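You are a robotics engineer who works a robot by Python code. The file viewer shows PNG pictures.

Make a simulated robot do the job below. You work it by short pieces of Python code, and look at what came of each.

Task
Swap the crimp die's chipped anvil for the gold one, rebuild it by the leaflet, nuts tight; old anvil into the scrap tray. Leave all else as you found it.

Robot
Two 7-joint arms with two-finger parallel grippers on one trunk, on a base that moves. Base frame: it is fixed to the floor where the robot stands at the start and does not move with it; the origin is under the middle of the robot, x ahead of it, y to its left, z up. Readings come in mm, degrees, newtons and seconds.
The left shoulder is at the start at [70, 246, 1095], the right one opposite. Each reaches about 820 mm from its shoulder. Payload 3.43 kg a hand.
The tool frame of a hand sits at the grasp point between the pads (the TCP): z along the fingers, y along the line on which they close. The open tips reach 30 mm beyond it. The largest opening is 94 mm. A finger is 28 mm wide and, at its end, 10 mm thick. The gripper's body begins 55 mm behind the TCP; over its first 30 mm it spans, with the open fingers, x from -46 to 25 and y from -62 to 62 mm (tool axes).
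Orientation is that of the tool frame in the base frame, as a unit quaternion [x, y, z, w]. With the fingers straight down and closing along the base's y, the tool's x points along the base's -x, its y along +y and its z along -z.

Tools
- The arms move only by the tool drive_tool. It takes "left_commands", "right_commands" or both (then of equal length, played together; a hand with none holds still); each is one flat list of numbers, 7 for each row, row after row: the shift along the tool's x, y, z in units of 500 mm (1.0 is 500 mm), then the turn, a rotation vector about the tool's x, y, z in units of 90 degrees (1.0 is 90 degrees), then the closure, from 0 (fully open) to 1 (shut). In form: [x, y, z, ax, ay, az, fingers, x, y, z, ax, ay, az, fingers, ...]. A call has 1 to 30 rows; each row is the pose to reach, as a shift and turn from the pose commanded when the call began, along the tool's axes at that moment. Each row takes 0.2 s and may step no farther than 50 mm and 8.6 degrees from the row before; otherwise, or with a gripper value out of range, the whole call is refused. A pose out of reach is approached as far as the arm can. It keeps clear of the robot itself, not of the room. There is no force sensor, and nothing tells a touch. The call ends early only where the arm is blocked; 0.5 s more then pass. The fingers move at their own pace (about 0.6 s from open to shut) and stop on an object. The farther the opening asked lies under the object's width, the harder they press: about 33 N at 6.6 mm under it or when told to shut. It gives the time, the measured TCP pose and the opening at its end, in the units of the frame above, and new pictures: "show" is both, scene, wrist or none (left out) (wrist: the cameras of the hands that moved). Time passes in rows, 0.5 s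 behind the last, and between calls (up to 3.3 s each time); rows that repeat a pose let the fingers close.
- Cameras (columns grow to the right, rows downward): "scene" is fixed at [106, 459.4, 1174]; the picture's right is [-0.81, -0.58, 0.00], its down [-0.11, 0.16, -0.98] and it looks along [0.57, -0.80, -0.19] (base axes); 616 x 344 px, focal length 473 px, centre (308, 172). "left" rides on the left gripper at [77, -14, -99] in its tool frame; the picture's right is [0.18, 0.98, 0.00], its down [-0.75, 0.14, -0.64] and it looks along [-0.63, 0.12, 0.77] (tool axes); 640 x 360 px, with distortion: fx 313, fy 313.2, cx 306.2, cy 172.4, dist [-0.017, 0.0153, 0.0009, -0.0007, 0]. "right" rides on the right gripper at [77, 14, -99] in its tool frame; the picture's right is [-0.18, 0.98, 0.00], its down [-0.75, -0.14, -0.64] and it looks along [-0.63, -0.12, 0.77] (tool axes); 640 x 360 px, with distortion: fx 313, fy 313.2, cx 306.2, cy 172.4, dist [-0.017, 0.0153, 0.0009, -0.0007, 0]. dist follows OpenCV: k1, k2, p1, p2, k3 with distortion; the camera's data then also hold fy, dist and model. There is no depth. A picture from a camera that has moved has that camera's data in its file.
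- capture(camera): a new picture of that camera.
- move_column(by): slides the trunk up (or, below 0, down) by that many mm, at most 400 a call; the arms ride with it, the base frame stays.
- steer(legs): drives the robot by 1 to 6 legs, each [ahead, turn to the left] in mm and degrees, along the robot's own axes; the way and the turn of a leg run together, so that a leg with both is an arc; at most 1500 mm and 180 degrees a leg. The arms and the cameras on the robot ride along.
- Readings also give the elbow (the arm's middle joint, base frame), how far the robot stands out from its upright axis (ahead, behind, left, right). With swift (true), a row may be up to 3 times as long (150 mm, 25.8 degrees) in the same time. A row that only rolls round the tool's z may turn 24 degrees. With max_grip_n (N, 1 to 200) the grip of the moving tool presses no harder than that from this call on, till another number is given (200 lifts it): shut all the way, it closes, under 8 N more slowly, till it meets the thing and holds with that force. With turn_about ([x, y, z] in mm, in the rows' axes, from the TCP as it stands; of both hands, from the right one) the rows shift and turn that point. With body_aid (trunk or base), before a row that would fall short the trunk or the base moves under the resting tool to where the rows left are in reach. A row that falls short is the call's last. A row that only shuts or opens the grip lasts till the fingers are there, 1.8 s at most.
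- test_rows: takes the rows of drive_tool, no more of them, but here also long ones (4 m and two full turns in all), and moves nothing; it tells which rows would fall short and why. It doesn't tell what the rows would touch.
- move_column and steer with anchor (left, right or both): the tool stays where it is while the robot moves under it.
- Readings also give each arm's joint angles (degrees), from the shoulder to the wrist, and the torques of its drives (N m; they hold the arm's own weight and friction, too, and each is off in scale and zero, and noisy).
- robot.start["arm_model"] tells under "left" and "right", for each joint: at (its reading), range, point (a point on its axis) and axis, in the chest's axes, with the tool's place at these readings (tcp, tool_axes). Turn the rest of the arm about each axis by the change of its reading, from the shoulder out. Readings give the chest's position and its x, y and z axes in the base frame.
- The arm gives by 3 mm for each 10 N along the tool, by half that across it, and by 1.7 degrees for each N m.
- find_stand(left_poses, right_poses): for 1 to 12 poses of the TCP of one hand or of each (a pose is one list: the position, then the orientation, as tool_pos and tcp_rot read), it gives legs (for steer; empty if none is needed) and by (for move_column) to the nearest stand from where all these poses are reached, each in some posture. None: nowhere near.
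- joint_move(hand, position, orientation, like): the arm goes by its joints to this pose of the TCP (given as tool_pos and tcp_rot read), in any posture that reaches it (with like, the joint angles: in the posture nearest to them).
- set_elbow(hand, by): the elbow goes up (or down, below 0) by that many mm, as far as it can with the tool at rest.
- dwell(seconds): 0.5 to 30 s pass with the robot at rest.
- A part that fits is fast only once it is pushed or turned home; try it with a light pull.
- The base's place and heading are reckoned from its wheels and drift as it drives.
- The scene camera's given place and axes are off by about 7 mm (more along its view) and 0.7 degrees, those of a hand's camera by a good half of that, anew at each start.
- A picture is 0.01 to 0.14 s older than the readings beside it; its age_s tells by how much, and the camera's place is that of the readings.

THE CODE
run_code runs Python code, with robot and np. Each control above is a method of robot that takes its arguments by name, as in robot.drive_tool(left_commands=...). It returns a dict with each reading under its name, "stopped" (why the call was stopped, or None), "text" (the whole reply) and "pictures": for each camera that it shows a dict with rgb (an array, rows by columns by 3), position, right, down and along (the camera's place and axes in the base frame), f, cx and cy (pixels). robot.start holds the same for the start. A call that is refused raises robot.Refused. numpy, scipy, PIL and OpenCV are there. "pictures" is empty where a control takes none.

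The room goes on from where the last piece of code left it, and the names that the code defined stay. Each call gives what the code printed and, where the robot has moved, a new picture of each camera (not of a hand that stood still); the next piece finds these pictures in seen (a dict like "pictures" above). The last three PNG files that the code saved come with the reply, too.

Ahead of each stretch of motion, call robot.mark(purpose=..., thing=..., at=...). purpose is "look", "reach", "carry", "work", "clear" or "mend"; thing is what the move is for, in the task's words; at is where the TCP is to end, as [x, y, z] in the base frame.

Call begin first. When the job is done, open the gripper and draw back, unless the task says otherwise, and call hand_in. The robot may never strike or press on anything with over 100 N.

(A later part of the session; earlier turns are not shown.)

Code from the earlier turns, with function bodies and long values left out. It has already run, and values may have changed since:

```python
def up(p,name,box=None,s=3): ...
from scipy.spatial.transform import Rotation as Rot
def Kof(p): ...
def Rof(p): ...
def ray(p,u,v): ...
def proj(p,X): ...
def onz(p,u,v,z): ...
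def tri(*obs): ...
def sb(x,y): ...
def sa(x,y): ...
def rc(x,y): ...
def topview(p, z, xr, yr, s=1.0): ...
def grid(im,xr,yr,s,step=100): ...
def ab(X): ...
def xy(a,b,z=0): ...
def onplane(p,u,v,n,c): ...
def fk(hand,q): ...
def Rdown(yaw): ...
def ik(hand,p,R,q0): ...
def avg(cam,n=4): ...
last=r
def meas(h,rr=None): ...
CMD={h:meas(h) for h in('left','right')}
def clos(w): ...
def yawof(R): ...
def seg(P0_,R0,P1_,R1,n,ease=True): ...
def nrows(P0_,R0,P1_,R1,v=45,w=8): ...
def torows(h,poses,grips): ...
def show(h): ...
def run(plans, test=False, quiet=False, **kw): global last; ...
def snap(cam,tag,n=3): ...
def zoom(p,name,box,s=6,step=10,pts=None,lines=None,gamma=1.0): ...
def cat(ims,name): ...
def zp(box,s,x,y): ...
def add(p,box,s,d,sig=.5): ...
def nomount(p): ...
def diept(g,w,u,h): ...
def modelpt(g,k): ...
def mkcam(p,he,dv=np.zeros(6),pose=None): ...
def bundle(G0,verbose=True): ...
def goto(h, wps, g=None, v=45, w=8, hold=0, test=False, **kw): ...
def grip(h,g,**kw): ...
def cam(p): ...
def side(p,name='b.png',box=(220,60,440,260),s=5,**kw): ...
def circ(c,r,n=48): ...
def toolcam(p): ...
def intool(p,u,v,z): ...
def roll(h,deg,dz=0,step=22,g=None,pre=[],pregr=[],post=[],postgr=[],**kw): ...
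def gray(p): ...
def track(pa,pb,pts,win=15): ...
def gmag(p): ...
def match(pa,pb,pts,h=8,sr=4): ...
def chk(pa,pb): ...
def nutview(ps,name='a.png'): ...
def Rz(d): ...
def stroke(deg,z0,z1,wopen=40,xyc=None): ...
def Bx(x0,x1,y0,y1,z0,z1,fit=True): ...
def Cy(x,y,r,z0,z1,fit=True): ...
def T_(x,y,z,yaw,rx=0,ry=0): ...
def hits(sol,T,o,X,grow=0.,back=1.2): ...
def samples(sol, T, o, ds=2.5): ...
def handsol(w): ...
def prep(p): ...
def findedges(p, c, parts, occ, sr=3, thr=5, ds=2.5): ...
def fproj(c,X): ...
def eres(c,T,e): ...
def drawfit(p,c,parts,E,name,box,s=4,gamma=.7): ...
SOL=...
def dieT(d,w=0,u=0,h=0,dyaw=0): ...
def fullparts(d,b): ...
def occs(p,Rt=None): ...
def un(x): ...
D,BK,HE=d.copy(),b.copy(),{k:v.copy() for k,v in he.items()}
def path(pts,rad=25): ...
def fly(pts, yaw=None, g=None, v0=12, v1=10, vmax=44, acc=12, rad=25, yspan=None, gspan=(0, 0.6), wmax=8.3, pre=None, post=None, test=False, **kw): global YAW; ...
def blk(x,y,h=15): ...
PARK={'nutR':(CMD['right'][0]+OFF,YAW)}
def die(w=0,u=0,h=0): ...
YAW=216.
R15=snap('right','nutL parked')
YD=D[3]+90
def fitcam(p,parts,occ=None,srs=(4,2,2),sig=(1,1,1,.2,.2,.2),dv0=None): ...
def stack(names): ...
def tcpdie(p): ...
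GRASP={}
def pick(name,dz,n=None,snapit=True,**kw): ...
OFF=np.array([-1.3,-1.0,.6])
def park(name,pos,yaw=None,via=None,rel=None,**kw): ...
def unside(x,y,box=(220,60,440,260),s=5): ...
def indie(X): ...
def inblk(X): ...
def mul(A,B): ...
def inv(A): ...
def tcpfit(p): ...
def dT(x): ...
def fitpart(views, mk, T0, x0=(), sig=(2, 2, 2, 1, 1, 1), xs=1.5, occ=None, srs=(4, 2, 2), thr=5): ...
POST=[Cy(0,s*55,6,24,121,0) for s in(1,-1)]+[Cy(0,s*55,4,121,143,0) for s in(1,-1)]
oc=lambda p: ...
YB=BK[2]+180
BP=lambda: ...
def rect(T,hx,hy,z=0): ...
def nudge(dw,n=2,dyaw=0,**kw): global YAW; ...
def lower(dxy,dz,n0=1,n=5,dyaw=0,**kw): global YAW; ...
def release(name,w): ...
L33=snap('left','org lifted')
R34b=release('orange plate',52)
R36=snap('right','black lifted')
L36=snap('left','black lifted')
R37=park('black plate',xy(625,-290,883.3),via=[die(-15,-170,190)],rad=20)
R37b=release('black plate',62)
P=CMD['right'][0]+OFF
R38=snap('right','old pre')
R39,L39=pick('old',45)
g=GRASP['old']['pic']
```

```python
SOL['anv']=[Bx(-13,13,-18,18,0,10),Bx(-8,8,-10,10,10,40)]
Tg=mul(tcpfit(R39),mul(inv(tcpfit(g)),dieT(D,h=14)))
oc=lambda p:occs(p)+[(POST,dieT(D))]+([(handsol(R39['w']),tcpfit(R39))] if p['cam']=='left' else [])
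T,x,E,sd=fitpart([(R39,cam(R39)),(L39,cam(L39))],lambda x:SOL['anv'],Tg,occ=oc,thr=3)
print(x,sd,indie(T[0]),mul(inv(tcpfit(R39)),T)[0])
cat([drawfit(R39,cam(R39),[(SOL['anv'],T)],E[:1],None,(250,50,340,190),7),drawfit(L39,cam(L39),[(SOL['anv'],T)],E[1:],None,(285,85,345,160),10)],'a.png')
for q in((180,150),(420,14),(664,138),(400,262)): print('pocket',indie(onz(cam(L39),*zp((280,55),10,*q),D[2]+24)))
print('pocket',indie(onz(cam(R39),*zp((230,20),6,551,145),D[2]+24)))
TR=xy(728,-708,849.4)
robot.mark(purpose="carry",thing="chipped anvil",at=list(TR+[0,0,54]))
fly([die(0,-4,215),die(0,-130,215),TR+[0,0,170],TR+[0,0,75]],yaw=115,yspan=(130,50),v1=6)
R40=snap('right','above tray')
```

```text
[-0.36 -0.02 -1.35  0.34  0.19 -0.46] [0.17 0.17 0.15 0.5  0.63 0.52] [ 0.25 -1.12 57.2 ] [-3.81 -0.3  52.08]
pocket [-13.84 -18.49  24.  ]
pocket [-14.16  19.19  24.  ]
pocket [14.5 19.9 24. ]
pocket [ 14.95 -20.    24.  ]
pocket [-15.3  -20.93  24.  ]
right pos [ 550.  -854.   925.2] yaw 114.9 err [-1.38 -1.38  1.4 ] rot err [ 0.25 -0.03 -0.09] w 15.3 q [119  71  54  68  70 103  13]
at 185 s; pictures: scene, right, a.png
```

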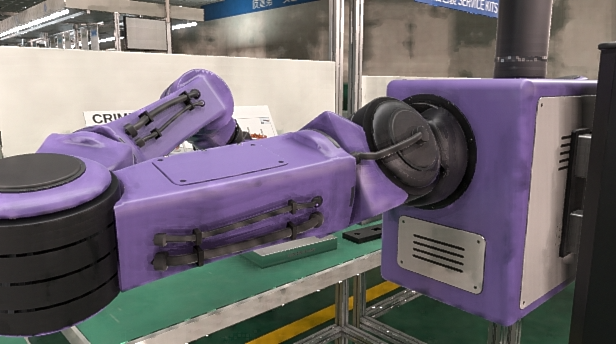

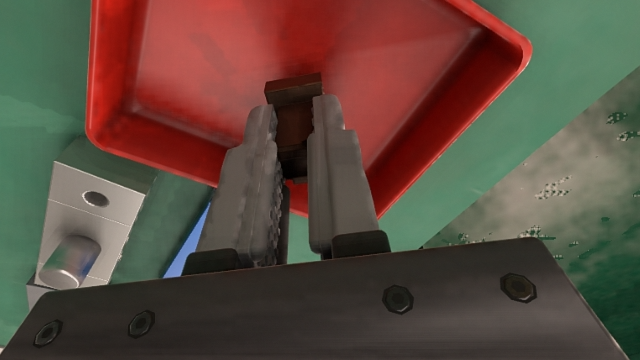

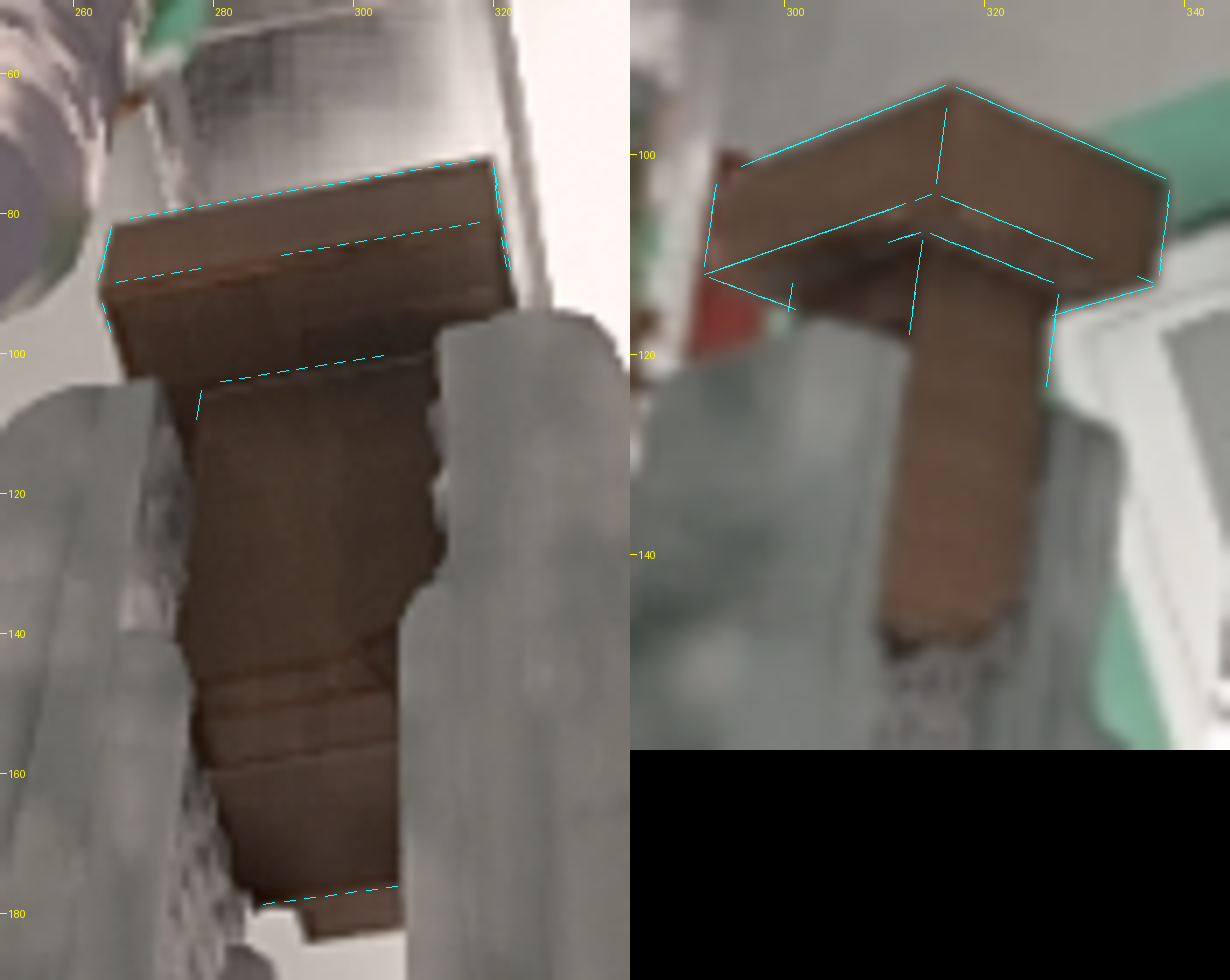

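```python
print(last['right_joint torques'])
lower(np.zeros(2),20,n0=1,n=4)
R41=snap('right','old in tray')
# gold anvil pose on the block
SOL['anv']=[Bx(-13,13,-18,18,0,11),Bx(-8,8,-10,10,11,41)]
print([inblk(onz(cam(R15),*zp((10,30),7,*q),D[2]+15)) for q in((558,55),(219,302),(765,795),(1086,612))])
zoom(R41,'a.png',(200,20,400,220),5,20);
```

```text
[9.72, -9.89, 11.25, -1.93, -0.08, 0.0, 0.07]
right pos [ 551.4 -854.8  906.5] yaw 114.9 err [ 0.02 -2.18  2.7 ] rot err [-0.1   0.06 -0.09] w 15.3 q [116  71  54  68  71 100  15]
[7.36, -8.7, 8.78, -1.94, 0.31, 0.13, 0.02]
[array([69.82, 15.08, 15.  ]), array([69.81, 44.66, 15.  ]), array([29.88, 44.99, 15.  ]), array([30.  , 14.89, 15.  ])]
at 187 s; pictures: scene, right, a.png
```

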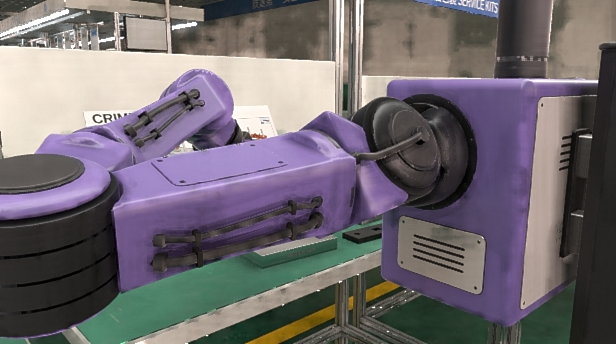

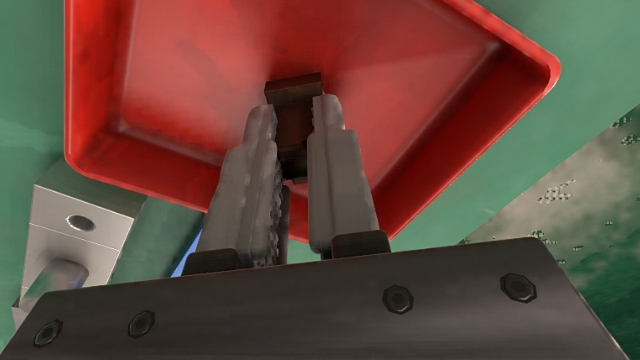

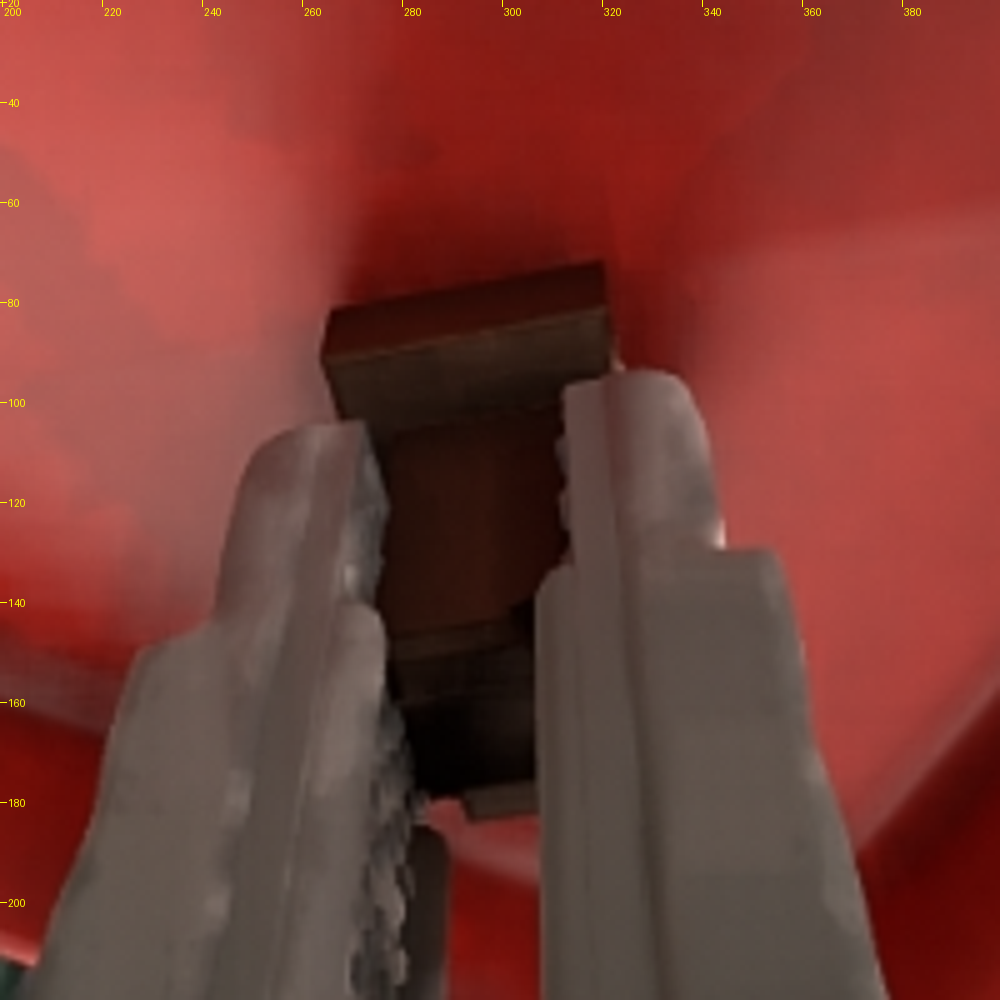

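```python
R41b=release('chipped anvil',36)
gp=blk(54,30,55.5)
robot.mark(purpose="reach",thing="gold anvil",at=list(gp))
P=CMD['right'][0]+OFF
fly([P+[0,0,95],gp+[0,0,95],gp],yaw=YB,yspan=(35,50),v1=6)
R42=snap('right','gold pre')
print(fitcam(R42,BP()),inblk(tcpfit(R42)[0]),yawof(tcpfit(R42)[1])-BK[2])
Tg=(blk(50,30,4),Rz(BK[2]+90))
T,x,E,sd=fitpart([(R42,cam(R42))],lambda x:SOL['anv'],Tg,sig=(1,1,.5,.3,.3,1),occ=lambda p:occs(p)+BP())
print(x,sd,mul(inv(tcpfit(R42)),T)[0])
drawfit(R42,cam(R42),[(SOL['anv'],T)],E,'a.png',(230,50,380,220),7);zoom(R41b,'b.png',(200,20,400,220),3,20);
```

```text
right pos [ 732.7 -521.3  903. ] yaw 167.6 err [ 0.42 -1.39 -1.3 ] rot err [-0.01 -0.11 -0.19] w 36.4 q [104  32  67  72  77  95   6]
[ 0.96  0.69 -0.88  0.05  0.05  0.06] [56.56 30.86 52.72] 179.87369339335683
[-0.03 -0.95  0.27  0.05  0.19 -0.36] [0.12 0.36 0.38 0.29 0.21 0.44] [-5.65  0.94 48.45]
at 191 s; pictures: scene, right, a.png, b.png
```

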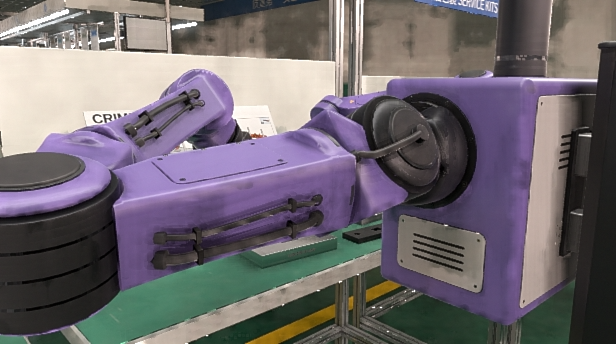

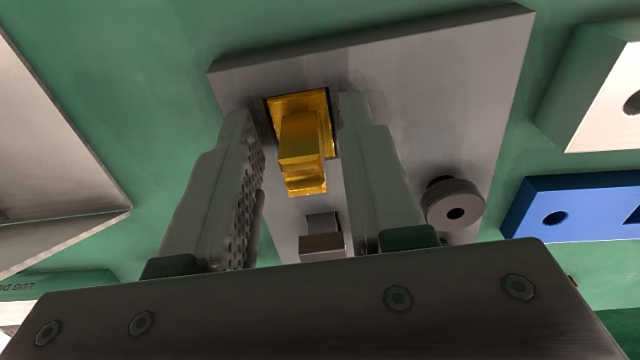

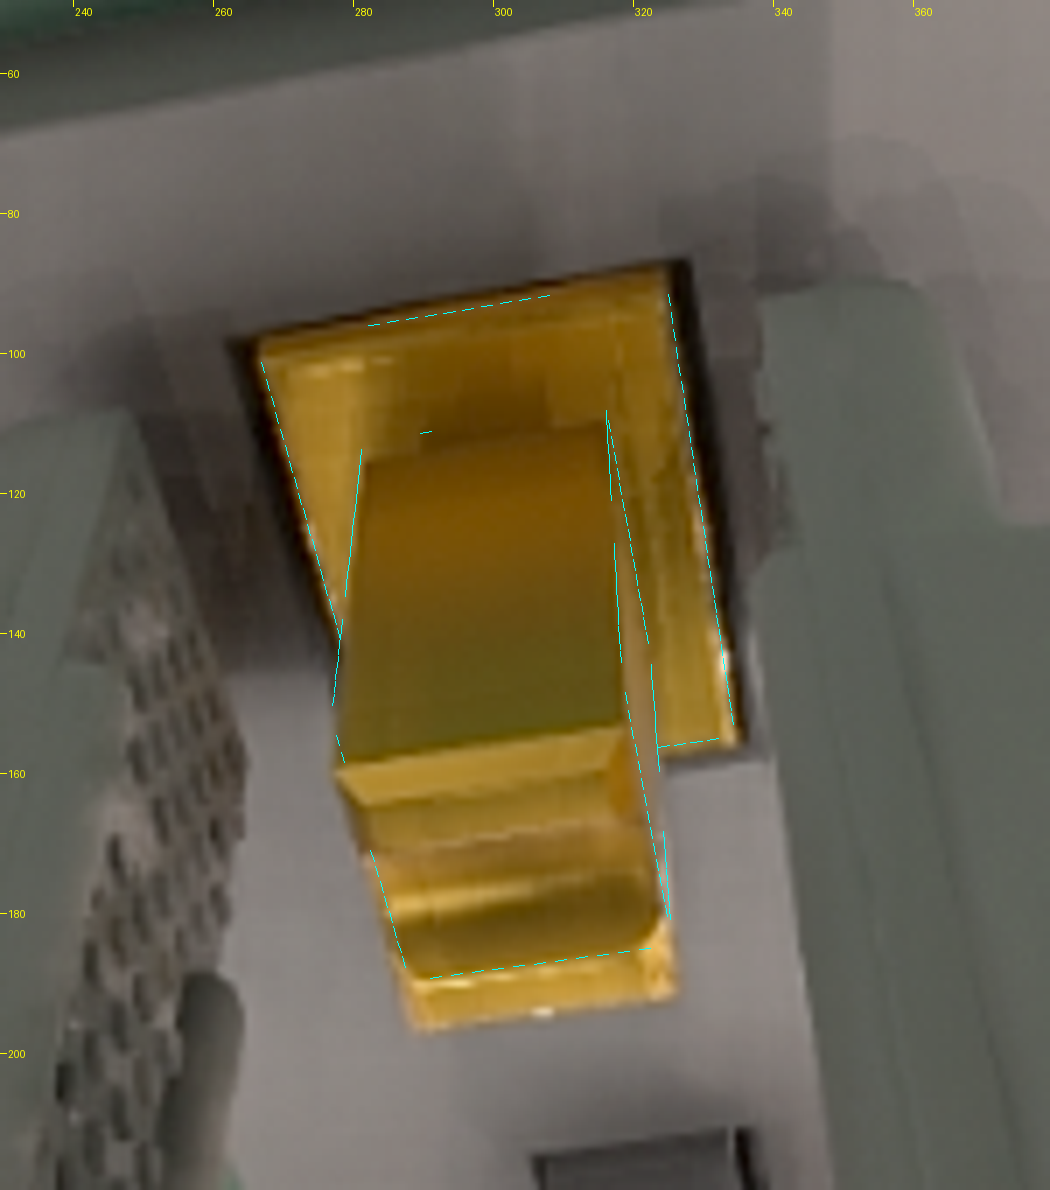

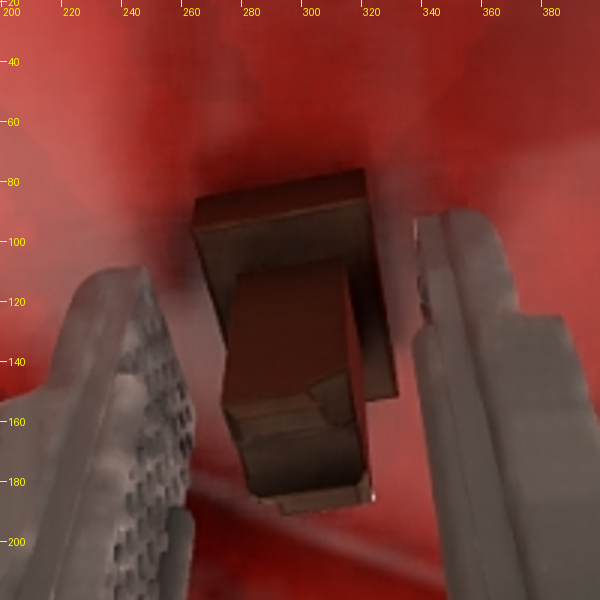

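```python
robot.mark(purpose="carry",thing="gold anvil",at=list(die(0,-6.5,62)))
grip('right',1.)
R43=snap('right','gold gripped')
P=CMD['right'][0]+OFF
fly([P+[0,0,120],die(0,-125,218),die(0,-6.5,218),die(0,-6.5,84)],yaw=YD,yspan=(40,150),v0=6,v1=6)
R44=snap('right','gold above');L44=snap('left','gold above')
SOL['anv']=[Bx(-13,13,-18,18,0,11.5),Bx(-8,8,-10,10,11.5,41.5)]
def locate(pr,pl,sol,Trel,static,sig=(1.5,1,1.5,1,1,1),boxr=(230,30,370,200),boxl=(280,50,360,160),thr=4,sl=8,sr_=5,name='a.png'):
    Tg=mul(pr['tcp'],Trel)
    print('R',fitcam(pr,static,occ=[(POST,dieT(D)),(sol,Tg)]),'L',fitcam(pl,static,occ=[(POST,dieT(D)),(sol,Tg),(handsol(pr['w']),pr['tcp'])],sig=(2,2,2,.3,.3,.3)))
    Tg=mul(tcpfit(pr),Trel)
    oc=lambda p:[(POST,dieT(D))]+static+[(handsol(pr['w']),tcpfit(pr))]+(occs(p) if p['cam']=='left' else [])
    T,x,E,sd=fitpart([(pr,cam(pr)),(pl,cam(pl))],lambda x:sol,Tg,occ=oc,thr=thr,sig=sig)
    rel=mul(inv(dieT(D)),T);ang=np.degrees(Rot.from_matrix(rel[1]).as_rotvec())
    print('tcp in die',tcpdie(pr));print('fit',x,'sd',sd);print('part in die',rel[0],'angles',ang)
    cat([drawfit(pr,cam(pr),[(sol,T)],E[:1],None,boxr,sr_),drawfit(pl,cam(pl),[(sol,T)],E[1:],None,boxl,sl).rotate(180)],name)
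    return rel,ang,mul(inv(tcpfit(pr)),T)
RREL=Rdown(90).T
rel,ang,Trel=locate(R44,L44,SOL['anv'],(np.array([-6.5,0,49.3]),RREL),stack(['base']))
```

```text
right pos [ 731.4 -521.4  904.8] yaw 167.6 err [-0.88 -1.49  0.5 ] rot err [-0.01 -0.11 -0.19] w 15.5 q [104  32  67  72  77  95   6]
right pos [ 636.8 -232.   933.1] yaw 71.9 err [-0.85  0.1   0.3 ] rot err [-0.16  0.03  0.06] w 15.8 q [102  11  82  91  70 101 142]
R [ 0.   -0.22 -0.27 -0.01  0.    0.02] L [ 0.32 -1.07 -0.02  0.11  0.09 -0.01]
tcp in die [ 0.16 -5.52 83.42 90.08]
fit [ 0.14 -0.3   0.11 -1.52  0.46 -0.24] sd [0.2  0.21 0.16 0.48 0.58 0.5 ]
part in die [ 0.31  0.54 34.22] angles [-1.69  0.44 -0.16]
at 196 s; pictures: scene, right, a.png
```

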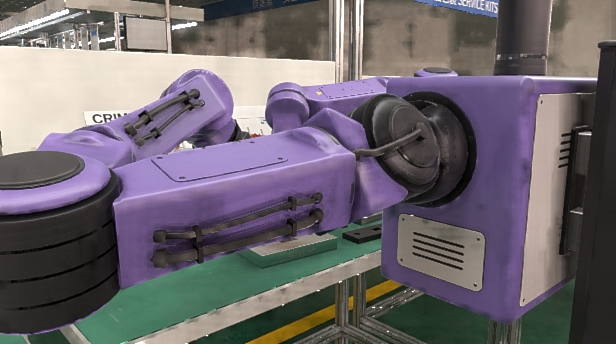

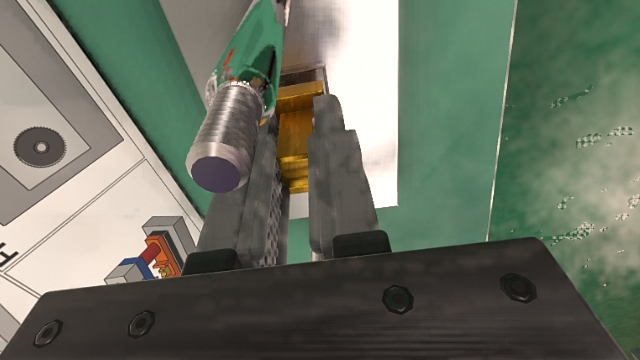

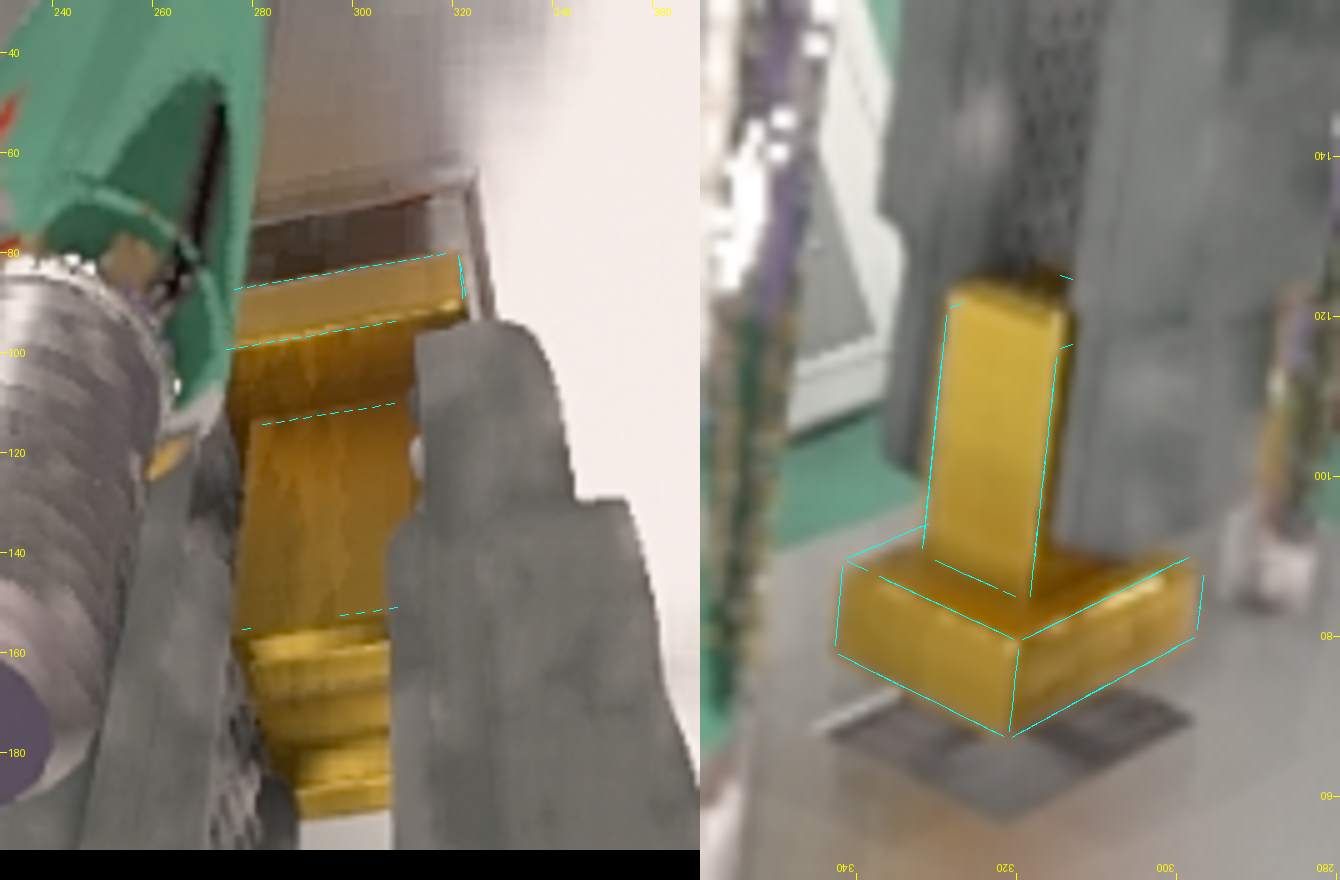

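```python
robot.mark(purpose="work",thing="gold anvil",at=list(die(0,-6,62)))
print(last['right_joint torques'])
lower(Rz(D[3])@[-.2,-.4,0],24,n=6)
R45=snap('right','gold in');L45=snap('left','gold in')
rel,ang,Trel=locate(R45,L45,SOL['anv'],Trel,stack(['base']),boxl=(280,40,360,140))
```

```text
[10.77, 2.89, 12.42, -2.22, -0.06, -0.01, 0.03]
right pos [ 636.1 -233.2  911.5] yaw 71.9 err [-1.23 -0.78  2.7 ] rot err [-0.09 -0.07  0.06] w 15.8 q [100  11  81  91  69  99 143]
[9.71, 0.4, 9.92, -2.13, -0.06, -0.14, 0.06]
R [ 0.08 -0.03  0.41 -0.   -0.01  0.03] L [ 0.43 -1.03 -0.1   0.12  0.09  0.03]
tcp in die [-0.11 -6.67 62.51 90.09]
fit [-0.36 -0.43  1.35 -0.55  0.06 -0.07] sd [0.4  0.35 0.28 0.51 0.73 0.84]
part in die [-0.25 -0.92 14.67] angles [-2.14  0.43 -0.21]
at 198 s; pictures: scene, right, a.png
```

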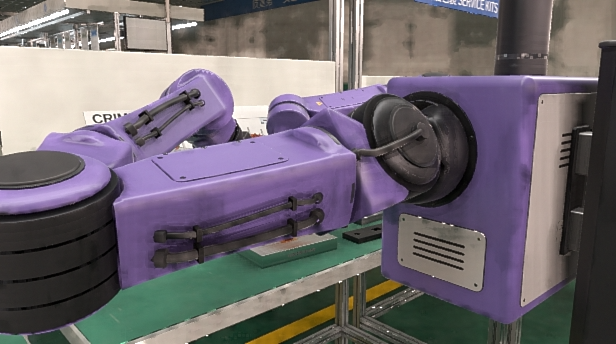

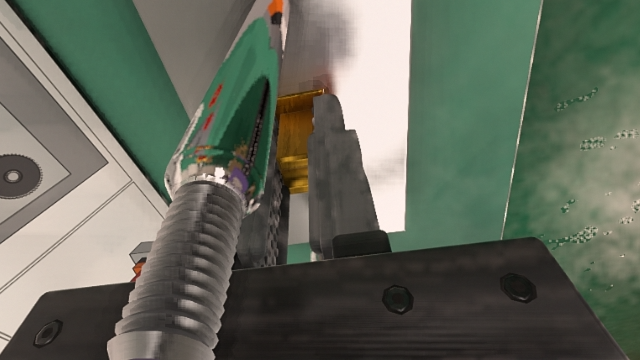

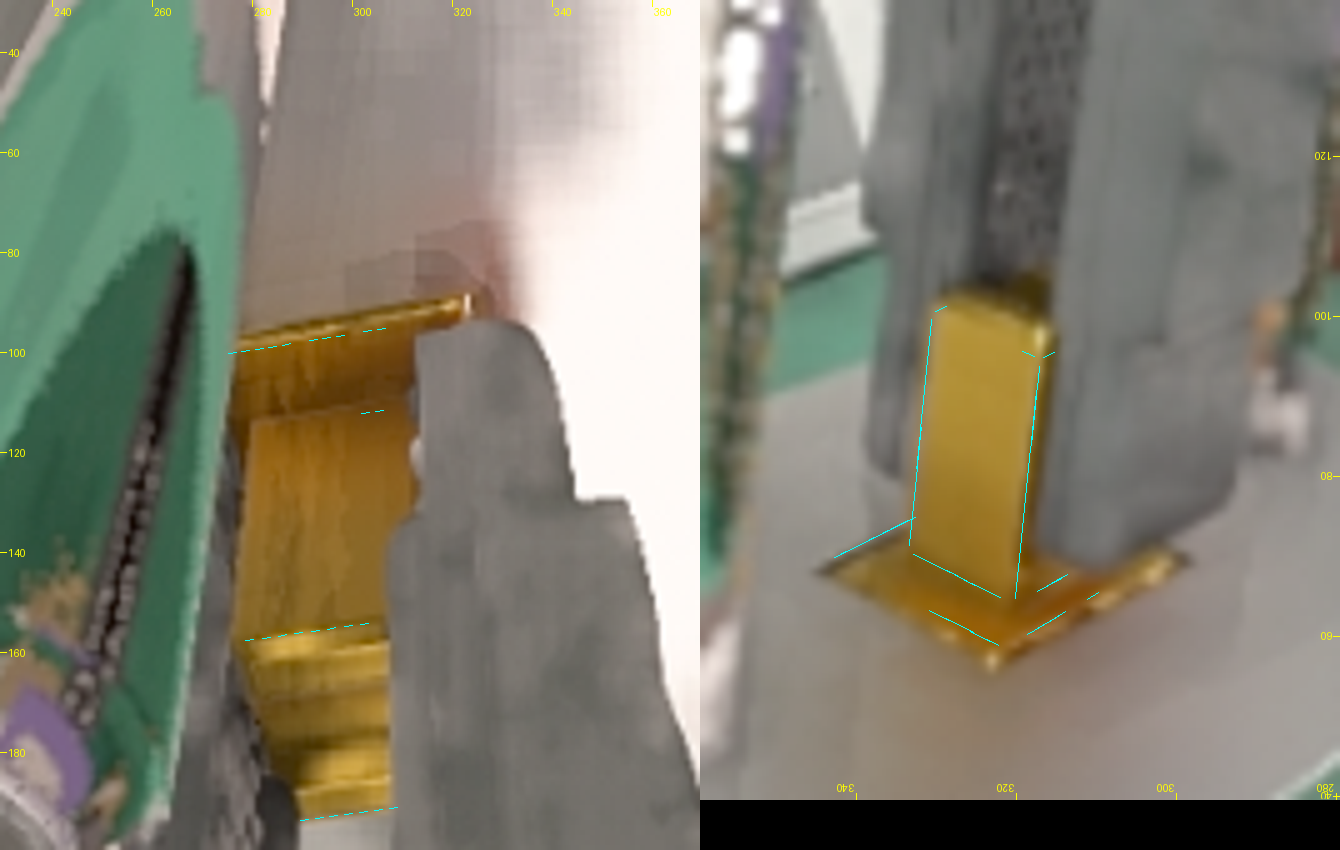

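```python
R45b=release('gold anvil',36)
def topark(name,w,via,yspan=None,up=100):
    Pp,yw=PARK[name];Pp=Pp+OFF
    robot.mark(purpose="reach",thing=name,at=list(Pp))
    fly(via+[Pp+[0,0,up],Pp],yaw=yw,yspan=yspan,g=clos(w),gspan=(.3,.7),v1=6)
    return snap('right',name+' regrasp')
P=CMD['right'][0]+OFF
R46=topark('black plate',63,[np.r_[P[:2],D[2]+198],die(-5,-105,198)],up=130)
L46=snap('left','gold seated')
cat([side(p,None,(285,45,360,120),8,gamma=.7) for p in(L36,L46)],'b.png')
cat([zoom(R37b,None,(160,0,420,270),2,0),zoom(R46,None,(160,0,420,270),2,0)],'a.png')
print(match(R37b,R46,[(297,145),(320,228),(268,22)],h=14,sr=7))
```

```text
right pos [ 542.7 -423.6  884.1] yaw 71.9 err [-2.35 -1.44  1.4 ] rot err [-0.16  0.03  0.06] w 62.5 q [102  53  73 124  63  96 136]
[(np.float64(-0.25), np.float64(-2.125), 0.95), (np.float64(-1.0), np.float64(-2.25), 0.95), (np.float64(0.0), np.float64(-1.125), 0.85)]
at 202 s; pictures: scene, right, b.png, a.png
```

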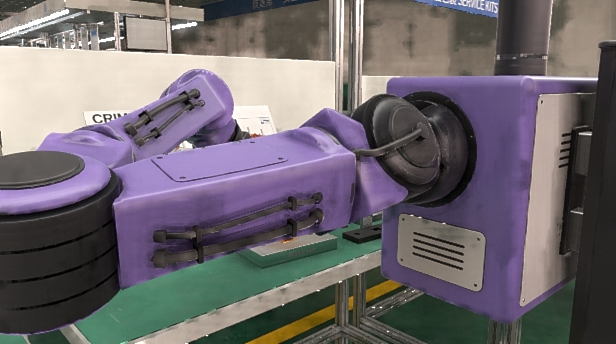

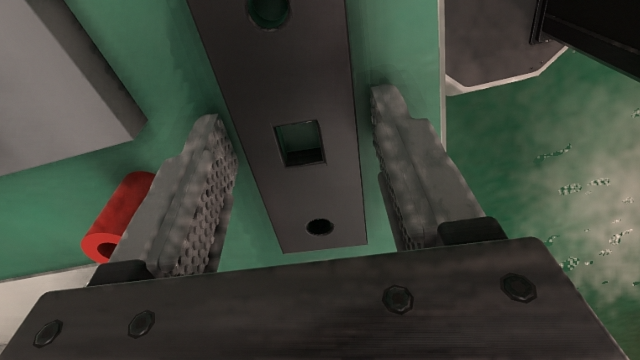

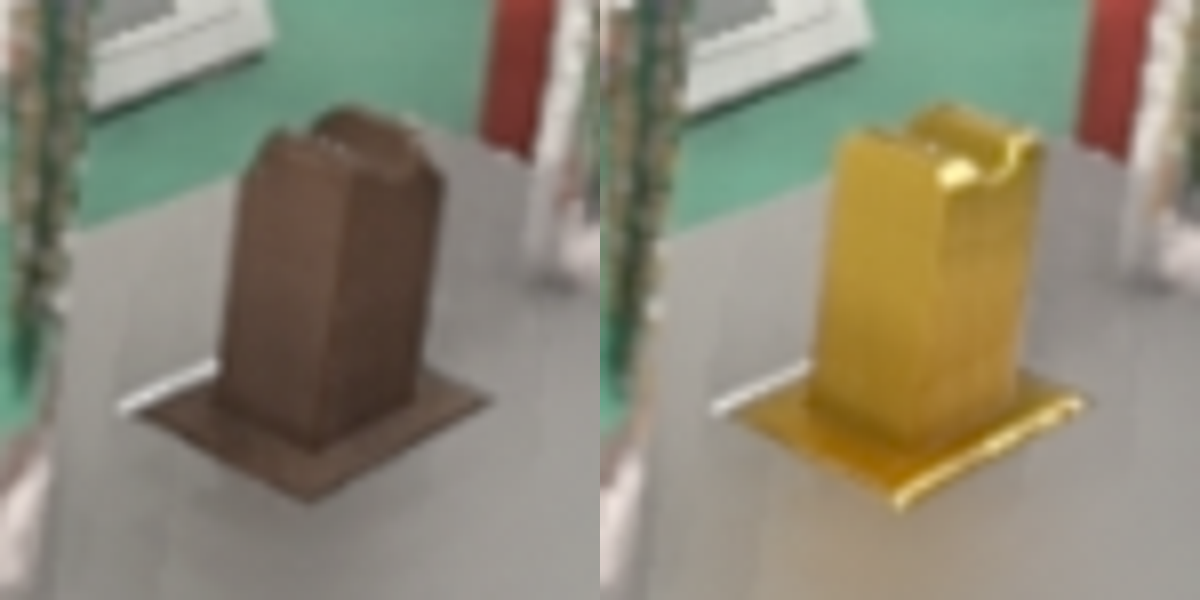

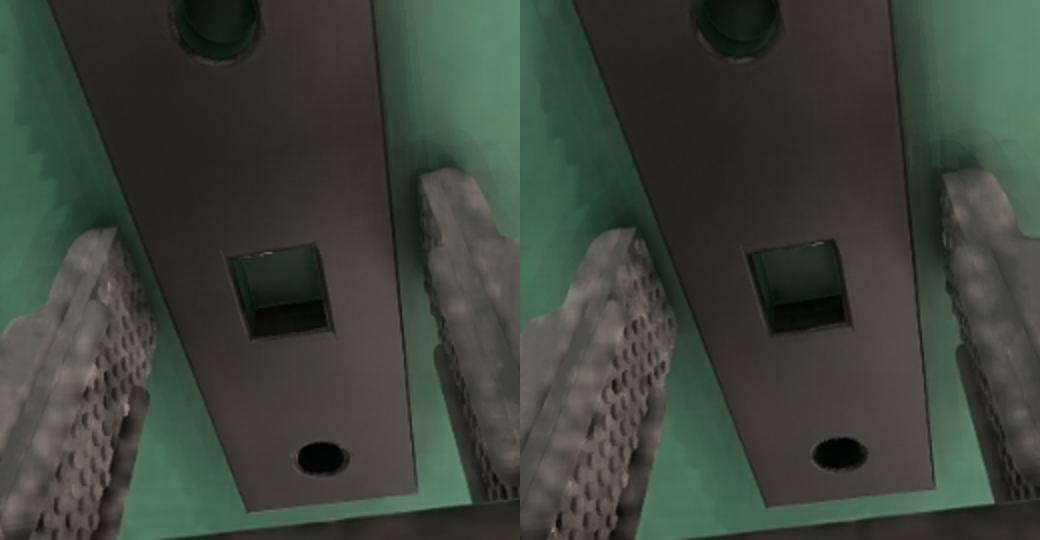

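```python
robot.mark(purpose="carry",thing="black plate",at=list(die(0,-5,58)))
grip('right',1.)
P=CMD['right'][0]+OFF
fly([np.r_[P[:2],D[2]+205],die(0,-4.8,208),die(0,-4.8,185)],v0=8,v1=5,rad=22)
R47=snap('right','black above');L47=snap('left','black above')
ANV=[(SOL['anv'],dieT(D,h=12.5))]
SOL['anvo']=[Bx(-8,8,-10,10,11,44,0)]
BASE=stack(['base'])+[(SOL['anvo'],dieT(D,h=12.5))]
HOLES=lambda h:[dict(Cy(0,s*55,7.4,h,h+.01),hole=True) for s in(1,-1)]
PB=dict(boxr=(160,0,400,270),boxl=(230,160,410,250),sr_=3,sl=4)
rel,ang,Trel=locate(R47,L47,SOL['black'],(np.array([-4.8,0,35]),RREL),BASE,**PB)
```

```text
right pos [ 542.8 -423.6  883.9] yaw 71.9 err [-2.25 -1.44  1.2 ] rot err [-0.19 -0.13  0.06] w 49.9 q [102  53  73 124  63  96 136]
right pos [ 637.2 -229.1 1035.5] yaw 71.9 err [-0.98  1.39  1.7 ] rot err [-0.32  0.05  0.06] w 49.9 q [113   9  86  85  76 112 134]
R [-0.12  0.04  0.02  0.01  0.01  0.01] L [ 0.85 -1.26  0.09  0.12  0.09  0.01]
tcp in die [ -0.56  -2.43 186.11  90.07]
fit [ 0.04 -0.12  0.41  0.49  1.16  0.  ] sd [0.07 0.45 0.08 0.08 0.16 0.1 ]
part in die [ -0.51   2.06 151.5 ] angles [0.17 1.12 0.07]
at 206 s; pictures: scene, right, a.png
```

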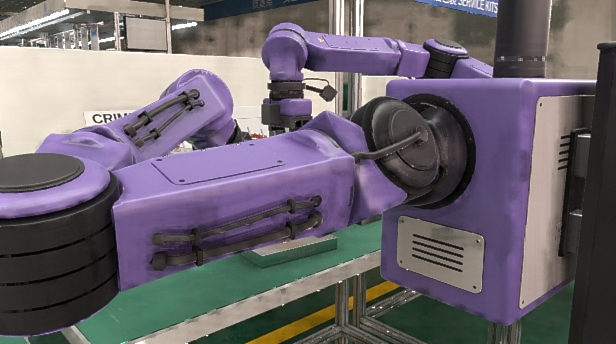

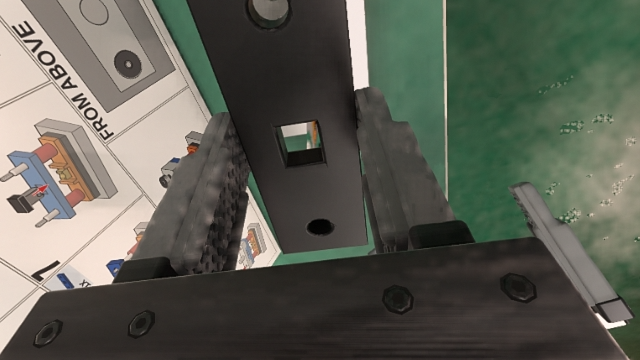

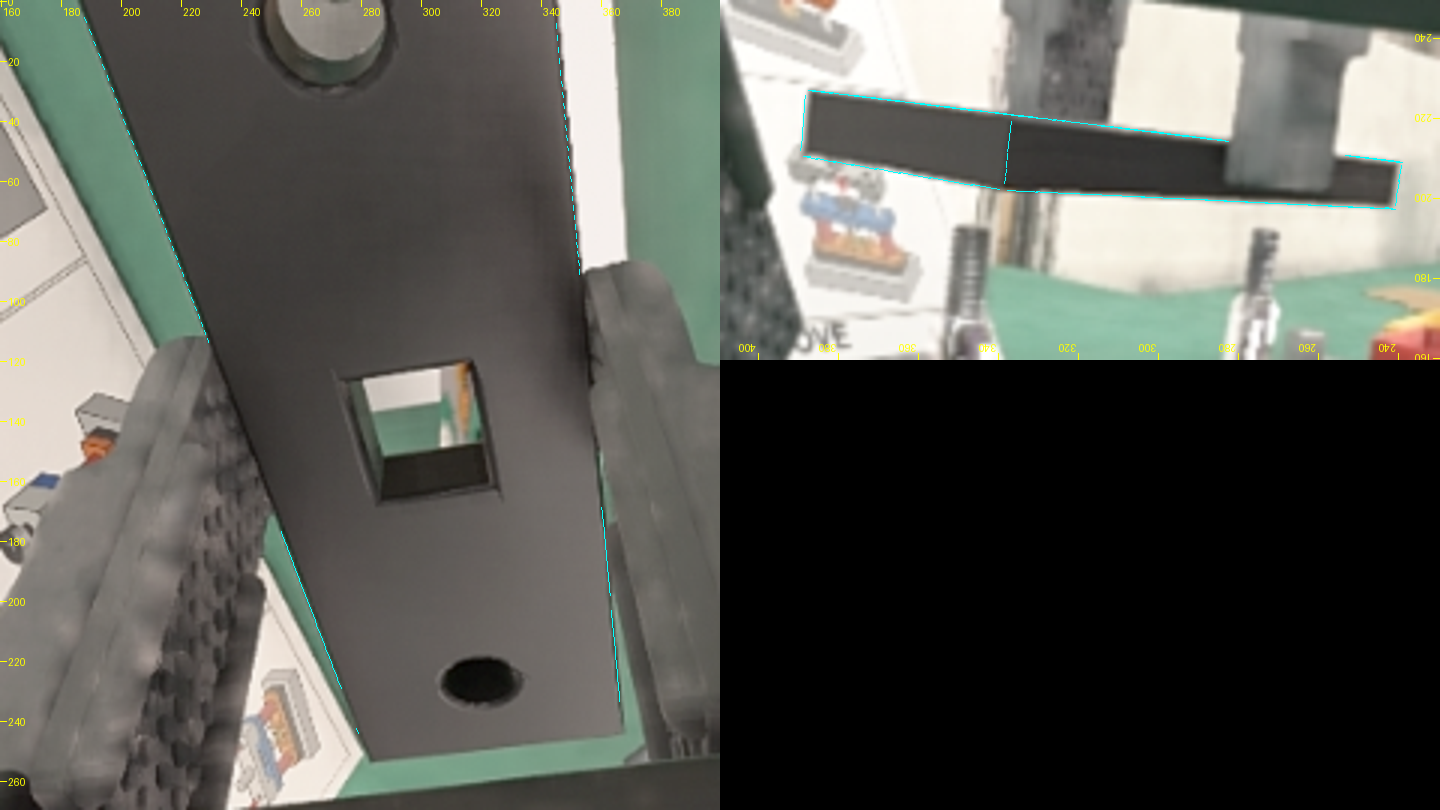

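```python
print(last['right_joint torques'])
lower(Rz(D[3])@[0.2,-.8,0],45,n=8)
R48=snap('right','black on');L48=snap('left','black on')
PB2=dict(boxr=(160,0,400,270),boxl=(230,100,410,210),sr_=3,sl=4)
rel,ang,Trel2=locate(R48,L48,SOL['black'],Trel,BASE,**PB2)
```

```text
[12.07, 4.92, 13.97, -4.11, -0.09, -0.1, 0.08]
right pos [ 637.8 -231.4  989. ] yaw 71.9 err [-0.32 -0.09  0.2 ] rot err [-0.16  0.03  0.06] w 49.9 q [108  10  84  89  74 107 138]
[12.79, 5.42, 12.62, -3.81, -0.73, 0.13, 0.03]
R [-0.79  0.26  0.14  0.02  0.07  0.01] L [ 0.89 -0.66 -1.63  0.17  0.09  0.1 ]
tcp in die [  0.02  -4.43 139.74  90.07]
fit [-0.2  -0.16  0.76 -0.04 -0.59 -0.  ] sd [0.06 0.43 0.1  0.11 0.22 0.08]
part in die [ -0.17  -0.01 105.9 ] angles [0.29 0.61 0.06]
at 208 s; pictures: scene, right, a.png
```

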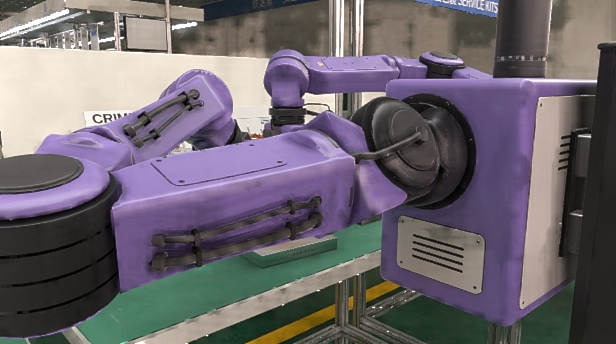

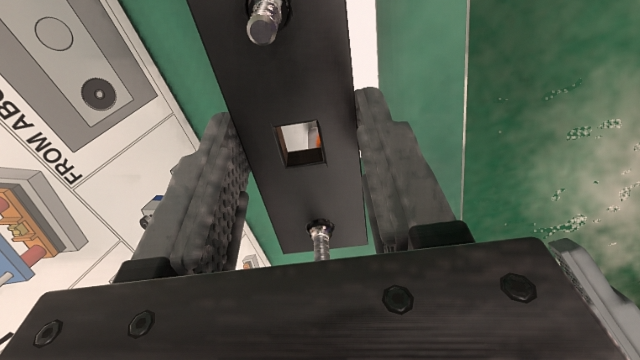

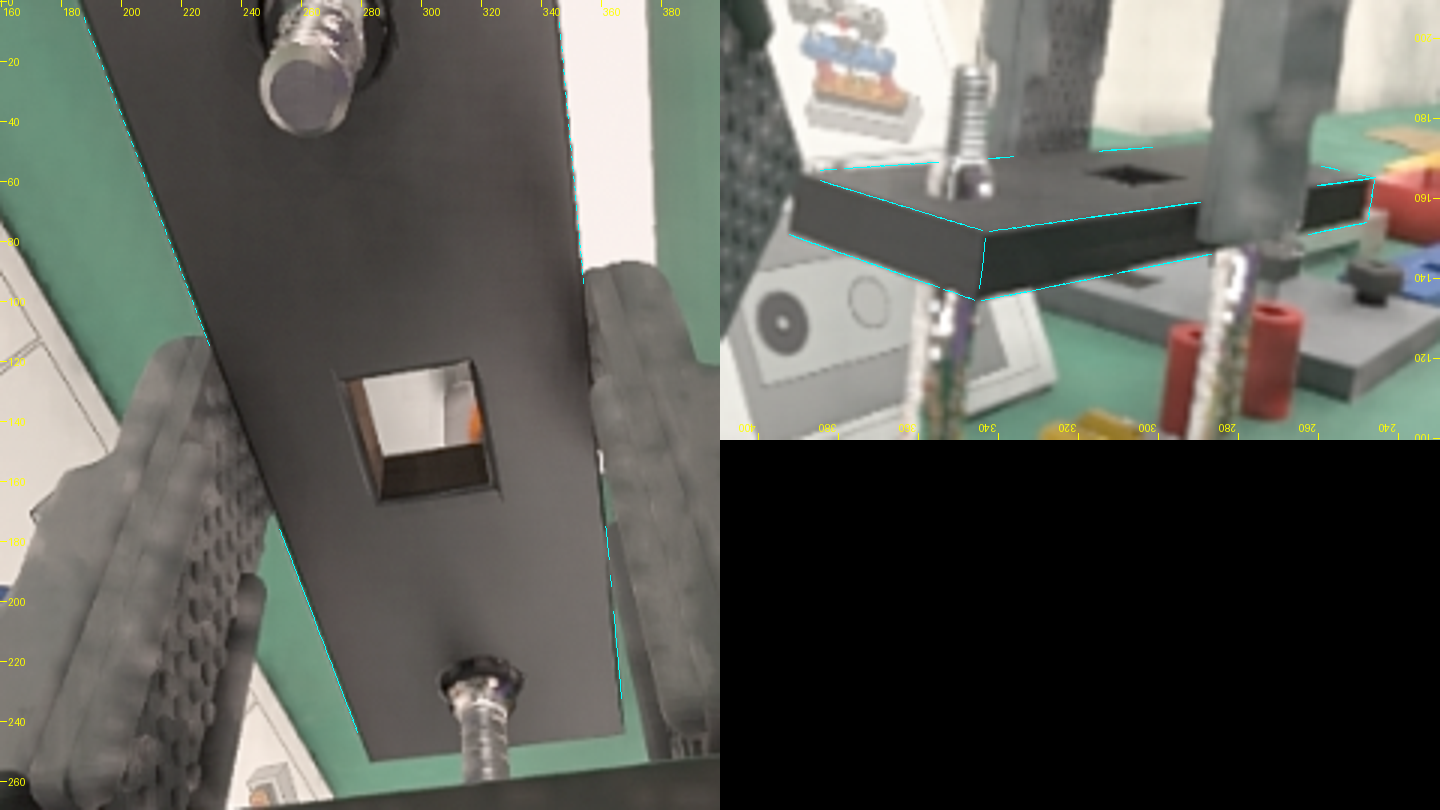

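```python
def ez(): return meas('right')[0][2]-CMD['right'][0][2]
lower(np.zeros(2),58,n=6)
assert ez()<3,'jam'
robot.mark(purpose="work",thing="black plate",at=list(die(0,-5,58)))
lower(np.zeros(2),25.5,n=4)
R49=snap('right','black seated');L49=snap('left','black seated')
PB3=dict(boxr=(160,0,400,270),boxl=(230,10,420,140),sr_=3,sl=4)
rel,ang,Trel2=locate(R49,L49,SOL['black'],Trel2,BASE,**PB3)
```

```text
right pos [ 636.8 -231.9  930.8] yaw 71.9 err [-1.32 -0.59 -0.  ] rot err [-0.07  0.09  0.06] w 49.9 q [102  11  82  91  71 101 142]
[12.62, 3.26, 14.17, -2.98, -0.21, 0.24, 0.09]
right pos [ 635.7 -231.2  907.8] yaw 71.9 err [-2.42  0.11  2.5 ] rot err [0.   0.   0.13] w 49.9 q [100  11  80  91  69  99 143]
[11.96, 3.01, 12.04, -2.19, -0.16, 0.23, 0.02]
R [ 0.97 -0.32  0.36 -0.02 -0.04  0.01] L [ 1.11 -0.37 -1.52  0.07  0.11  0.21]
tcp in die [-0.18 -4.9  58.75 90.14]
fit [-0.   -0.46 -0.19 -0.69  0.31 -0.17] sd [0.08 0.27 0.16 0.17 0.27 0.09]
part in die [-0.32 -0.85 24.74] angles [-0.25  0.83 -0.02]
at 211 s; pictures: scene, right, a.png
```

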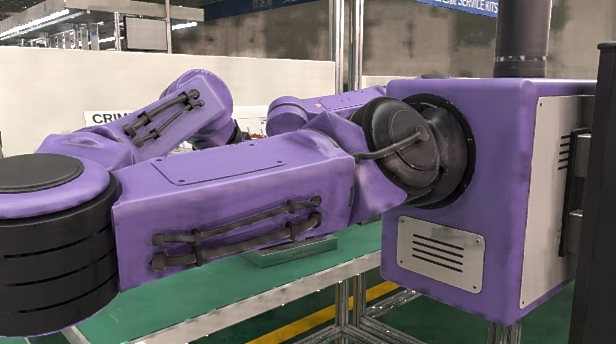

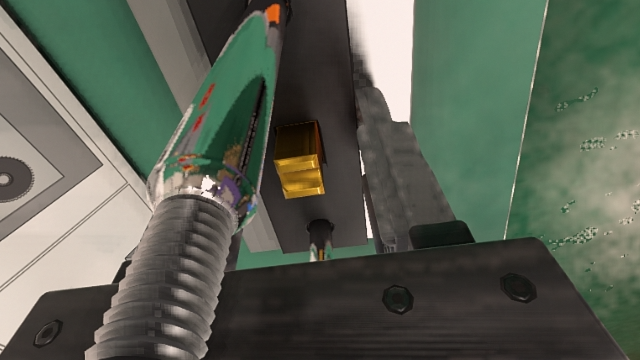

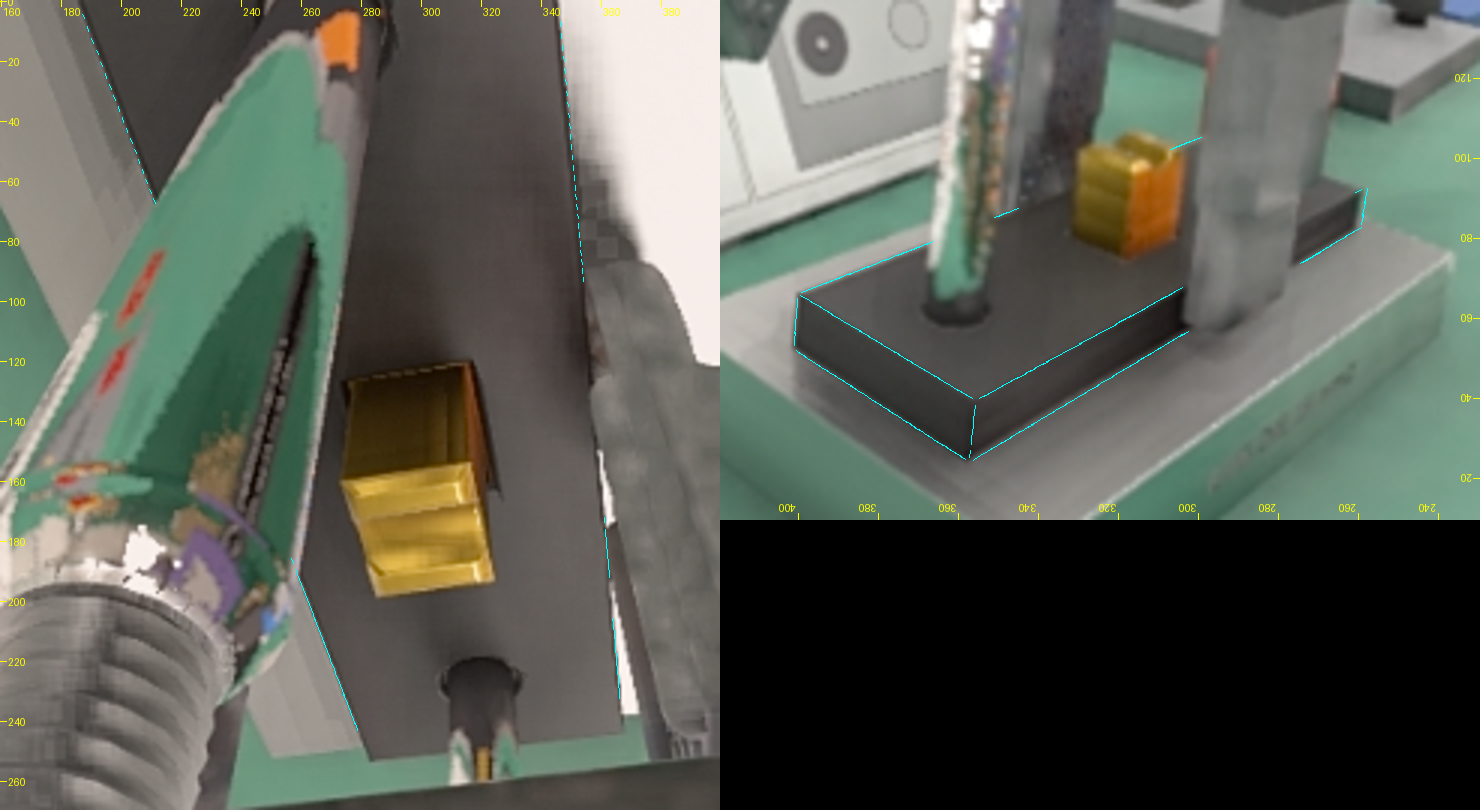

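```python
release('black plate',62)
P=CMD['right'][0]+OFF
R50=topark('orange plate',54,[np.r_[P[:2],D[2]+198],die(-5,-110,198)],up=110)
L50=snap('left','black done')
print(match(R34b,R50,[(302,145),(320,228),(268,18)],h=12,sr=7))
print('black vs before',match(L33,L50,[(359,25),(401,53),(260,88)]),'base',match(L33,L50,[(238,76),(429,60)]))
robot.mark(purpose="carry",thing="orange plate",at=list(die(0,-5,69)))
grip('right',1.)
P=CMD['right'][0]+OFF
fly([P+[0,0,100],die(-5,-170,204),die(0,-5,206),die(0,-5,183)],v0=8,v1=5,rad=22)
R51=snap('right','org above');L51=snap('left','org above')
BASE=stack(['base','black'])+[(SOL['anvo'],dieT(D,h=12.5))]
rel,ang,Trel=locate(R51,L51,SOL['org'],(np.array([-4.8,0,33]),RREL),BASE,**PB)
```

```text
right pos [ 504.5 -594.3  879.6] yaw 71.9 err [-1.18 -1.62 -1.4 ] rot err [-0.13  0.19  0.13] w 54.1 q [114  82  60 124  58 101 104]
Traceback (most recent call last):
  File "code61", line 6, in <module>
    print(match(R34b,R50,[(302,145),(320,228),(268,18)],h=12,sr=7))
          ~~~~~^^^^^^^^^^^^^^^^^^^^^^^^^^^^^^^^^^^^^^^^^^^^^^^^^^^
  File "code18", line 11, in match
    s=cv2.resize(B[v-h-sr:v+h+1+sr,u-h-sr:u+h+1+sr],None,fx=8,fy=8,interpolation=cv2.INTER_CUBIC)
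cv2.error: OpenCV(4.12.0) /io/opencv/modules/imgproc/src/resize.cpp:4208: error: (-215:Assertion failed) !ssize.empty() in function 'resize'
at 216 s; pictures: scene, right
```

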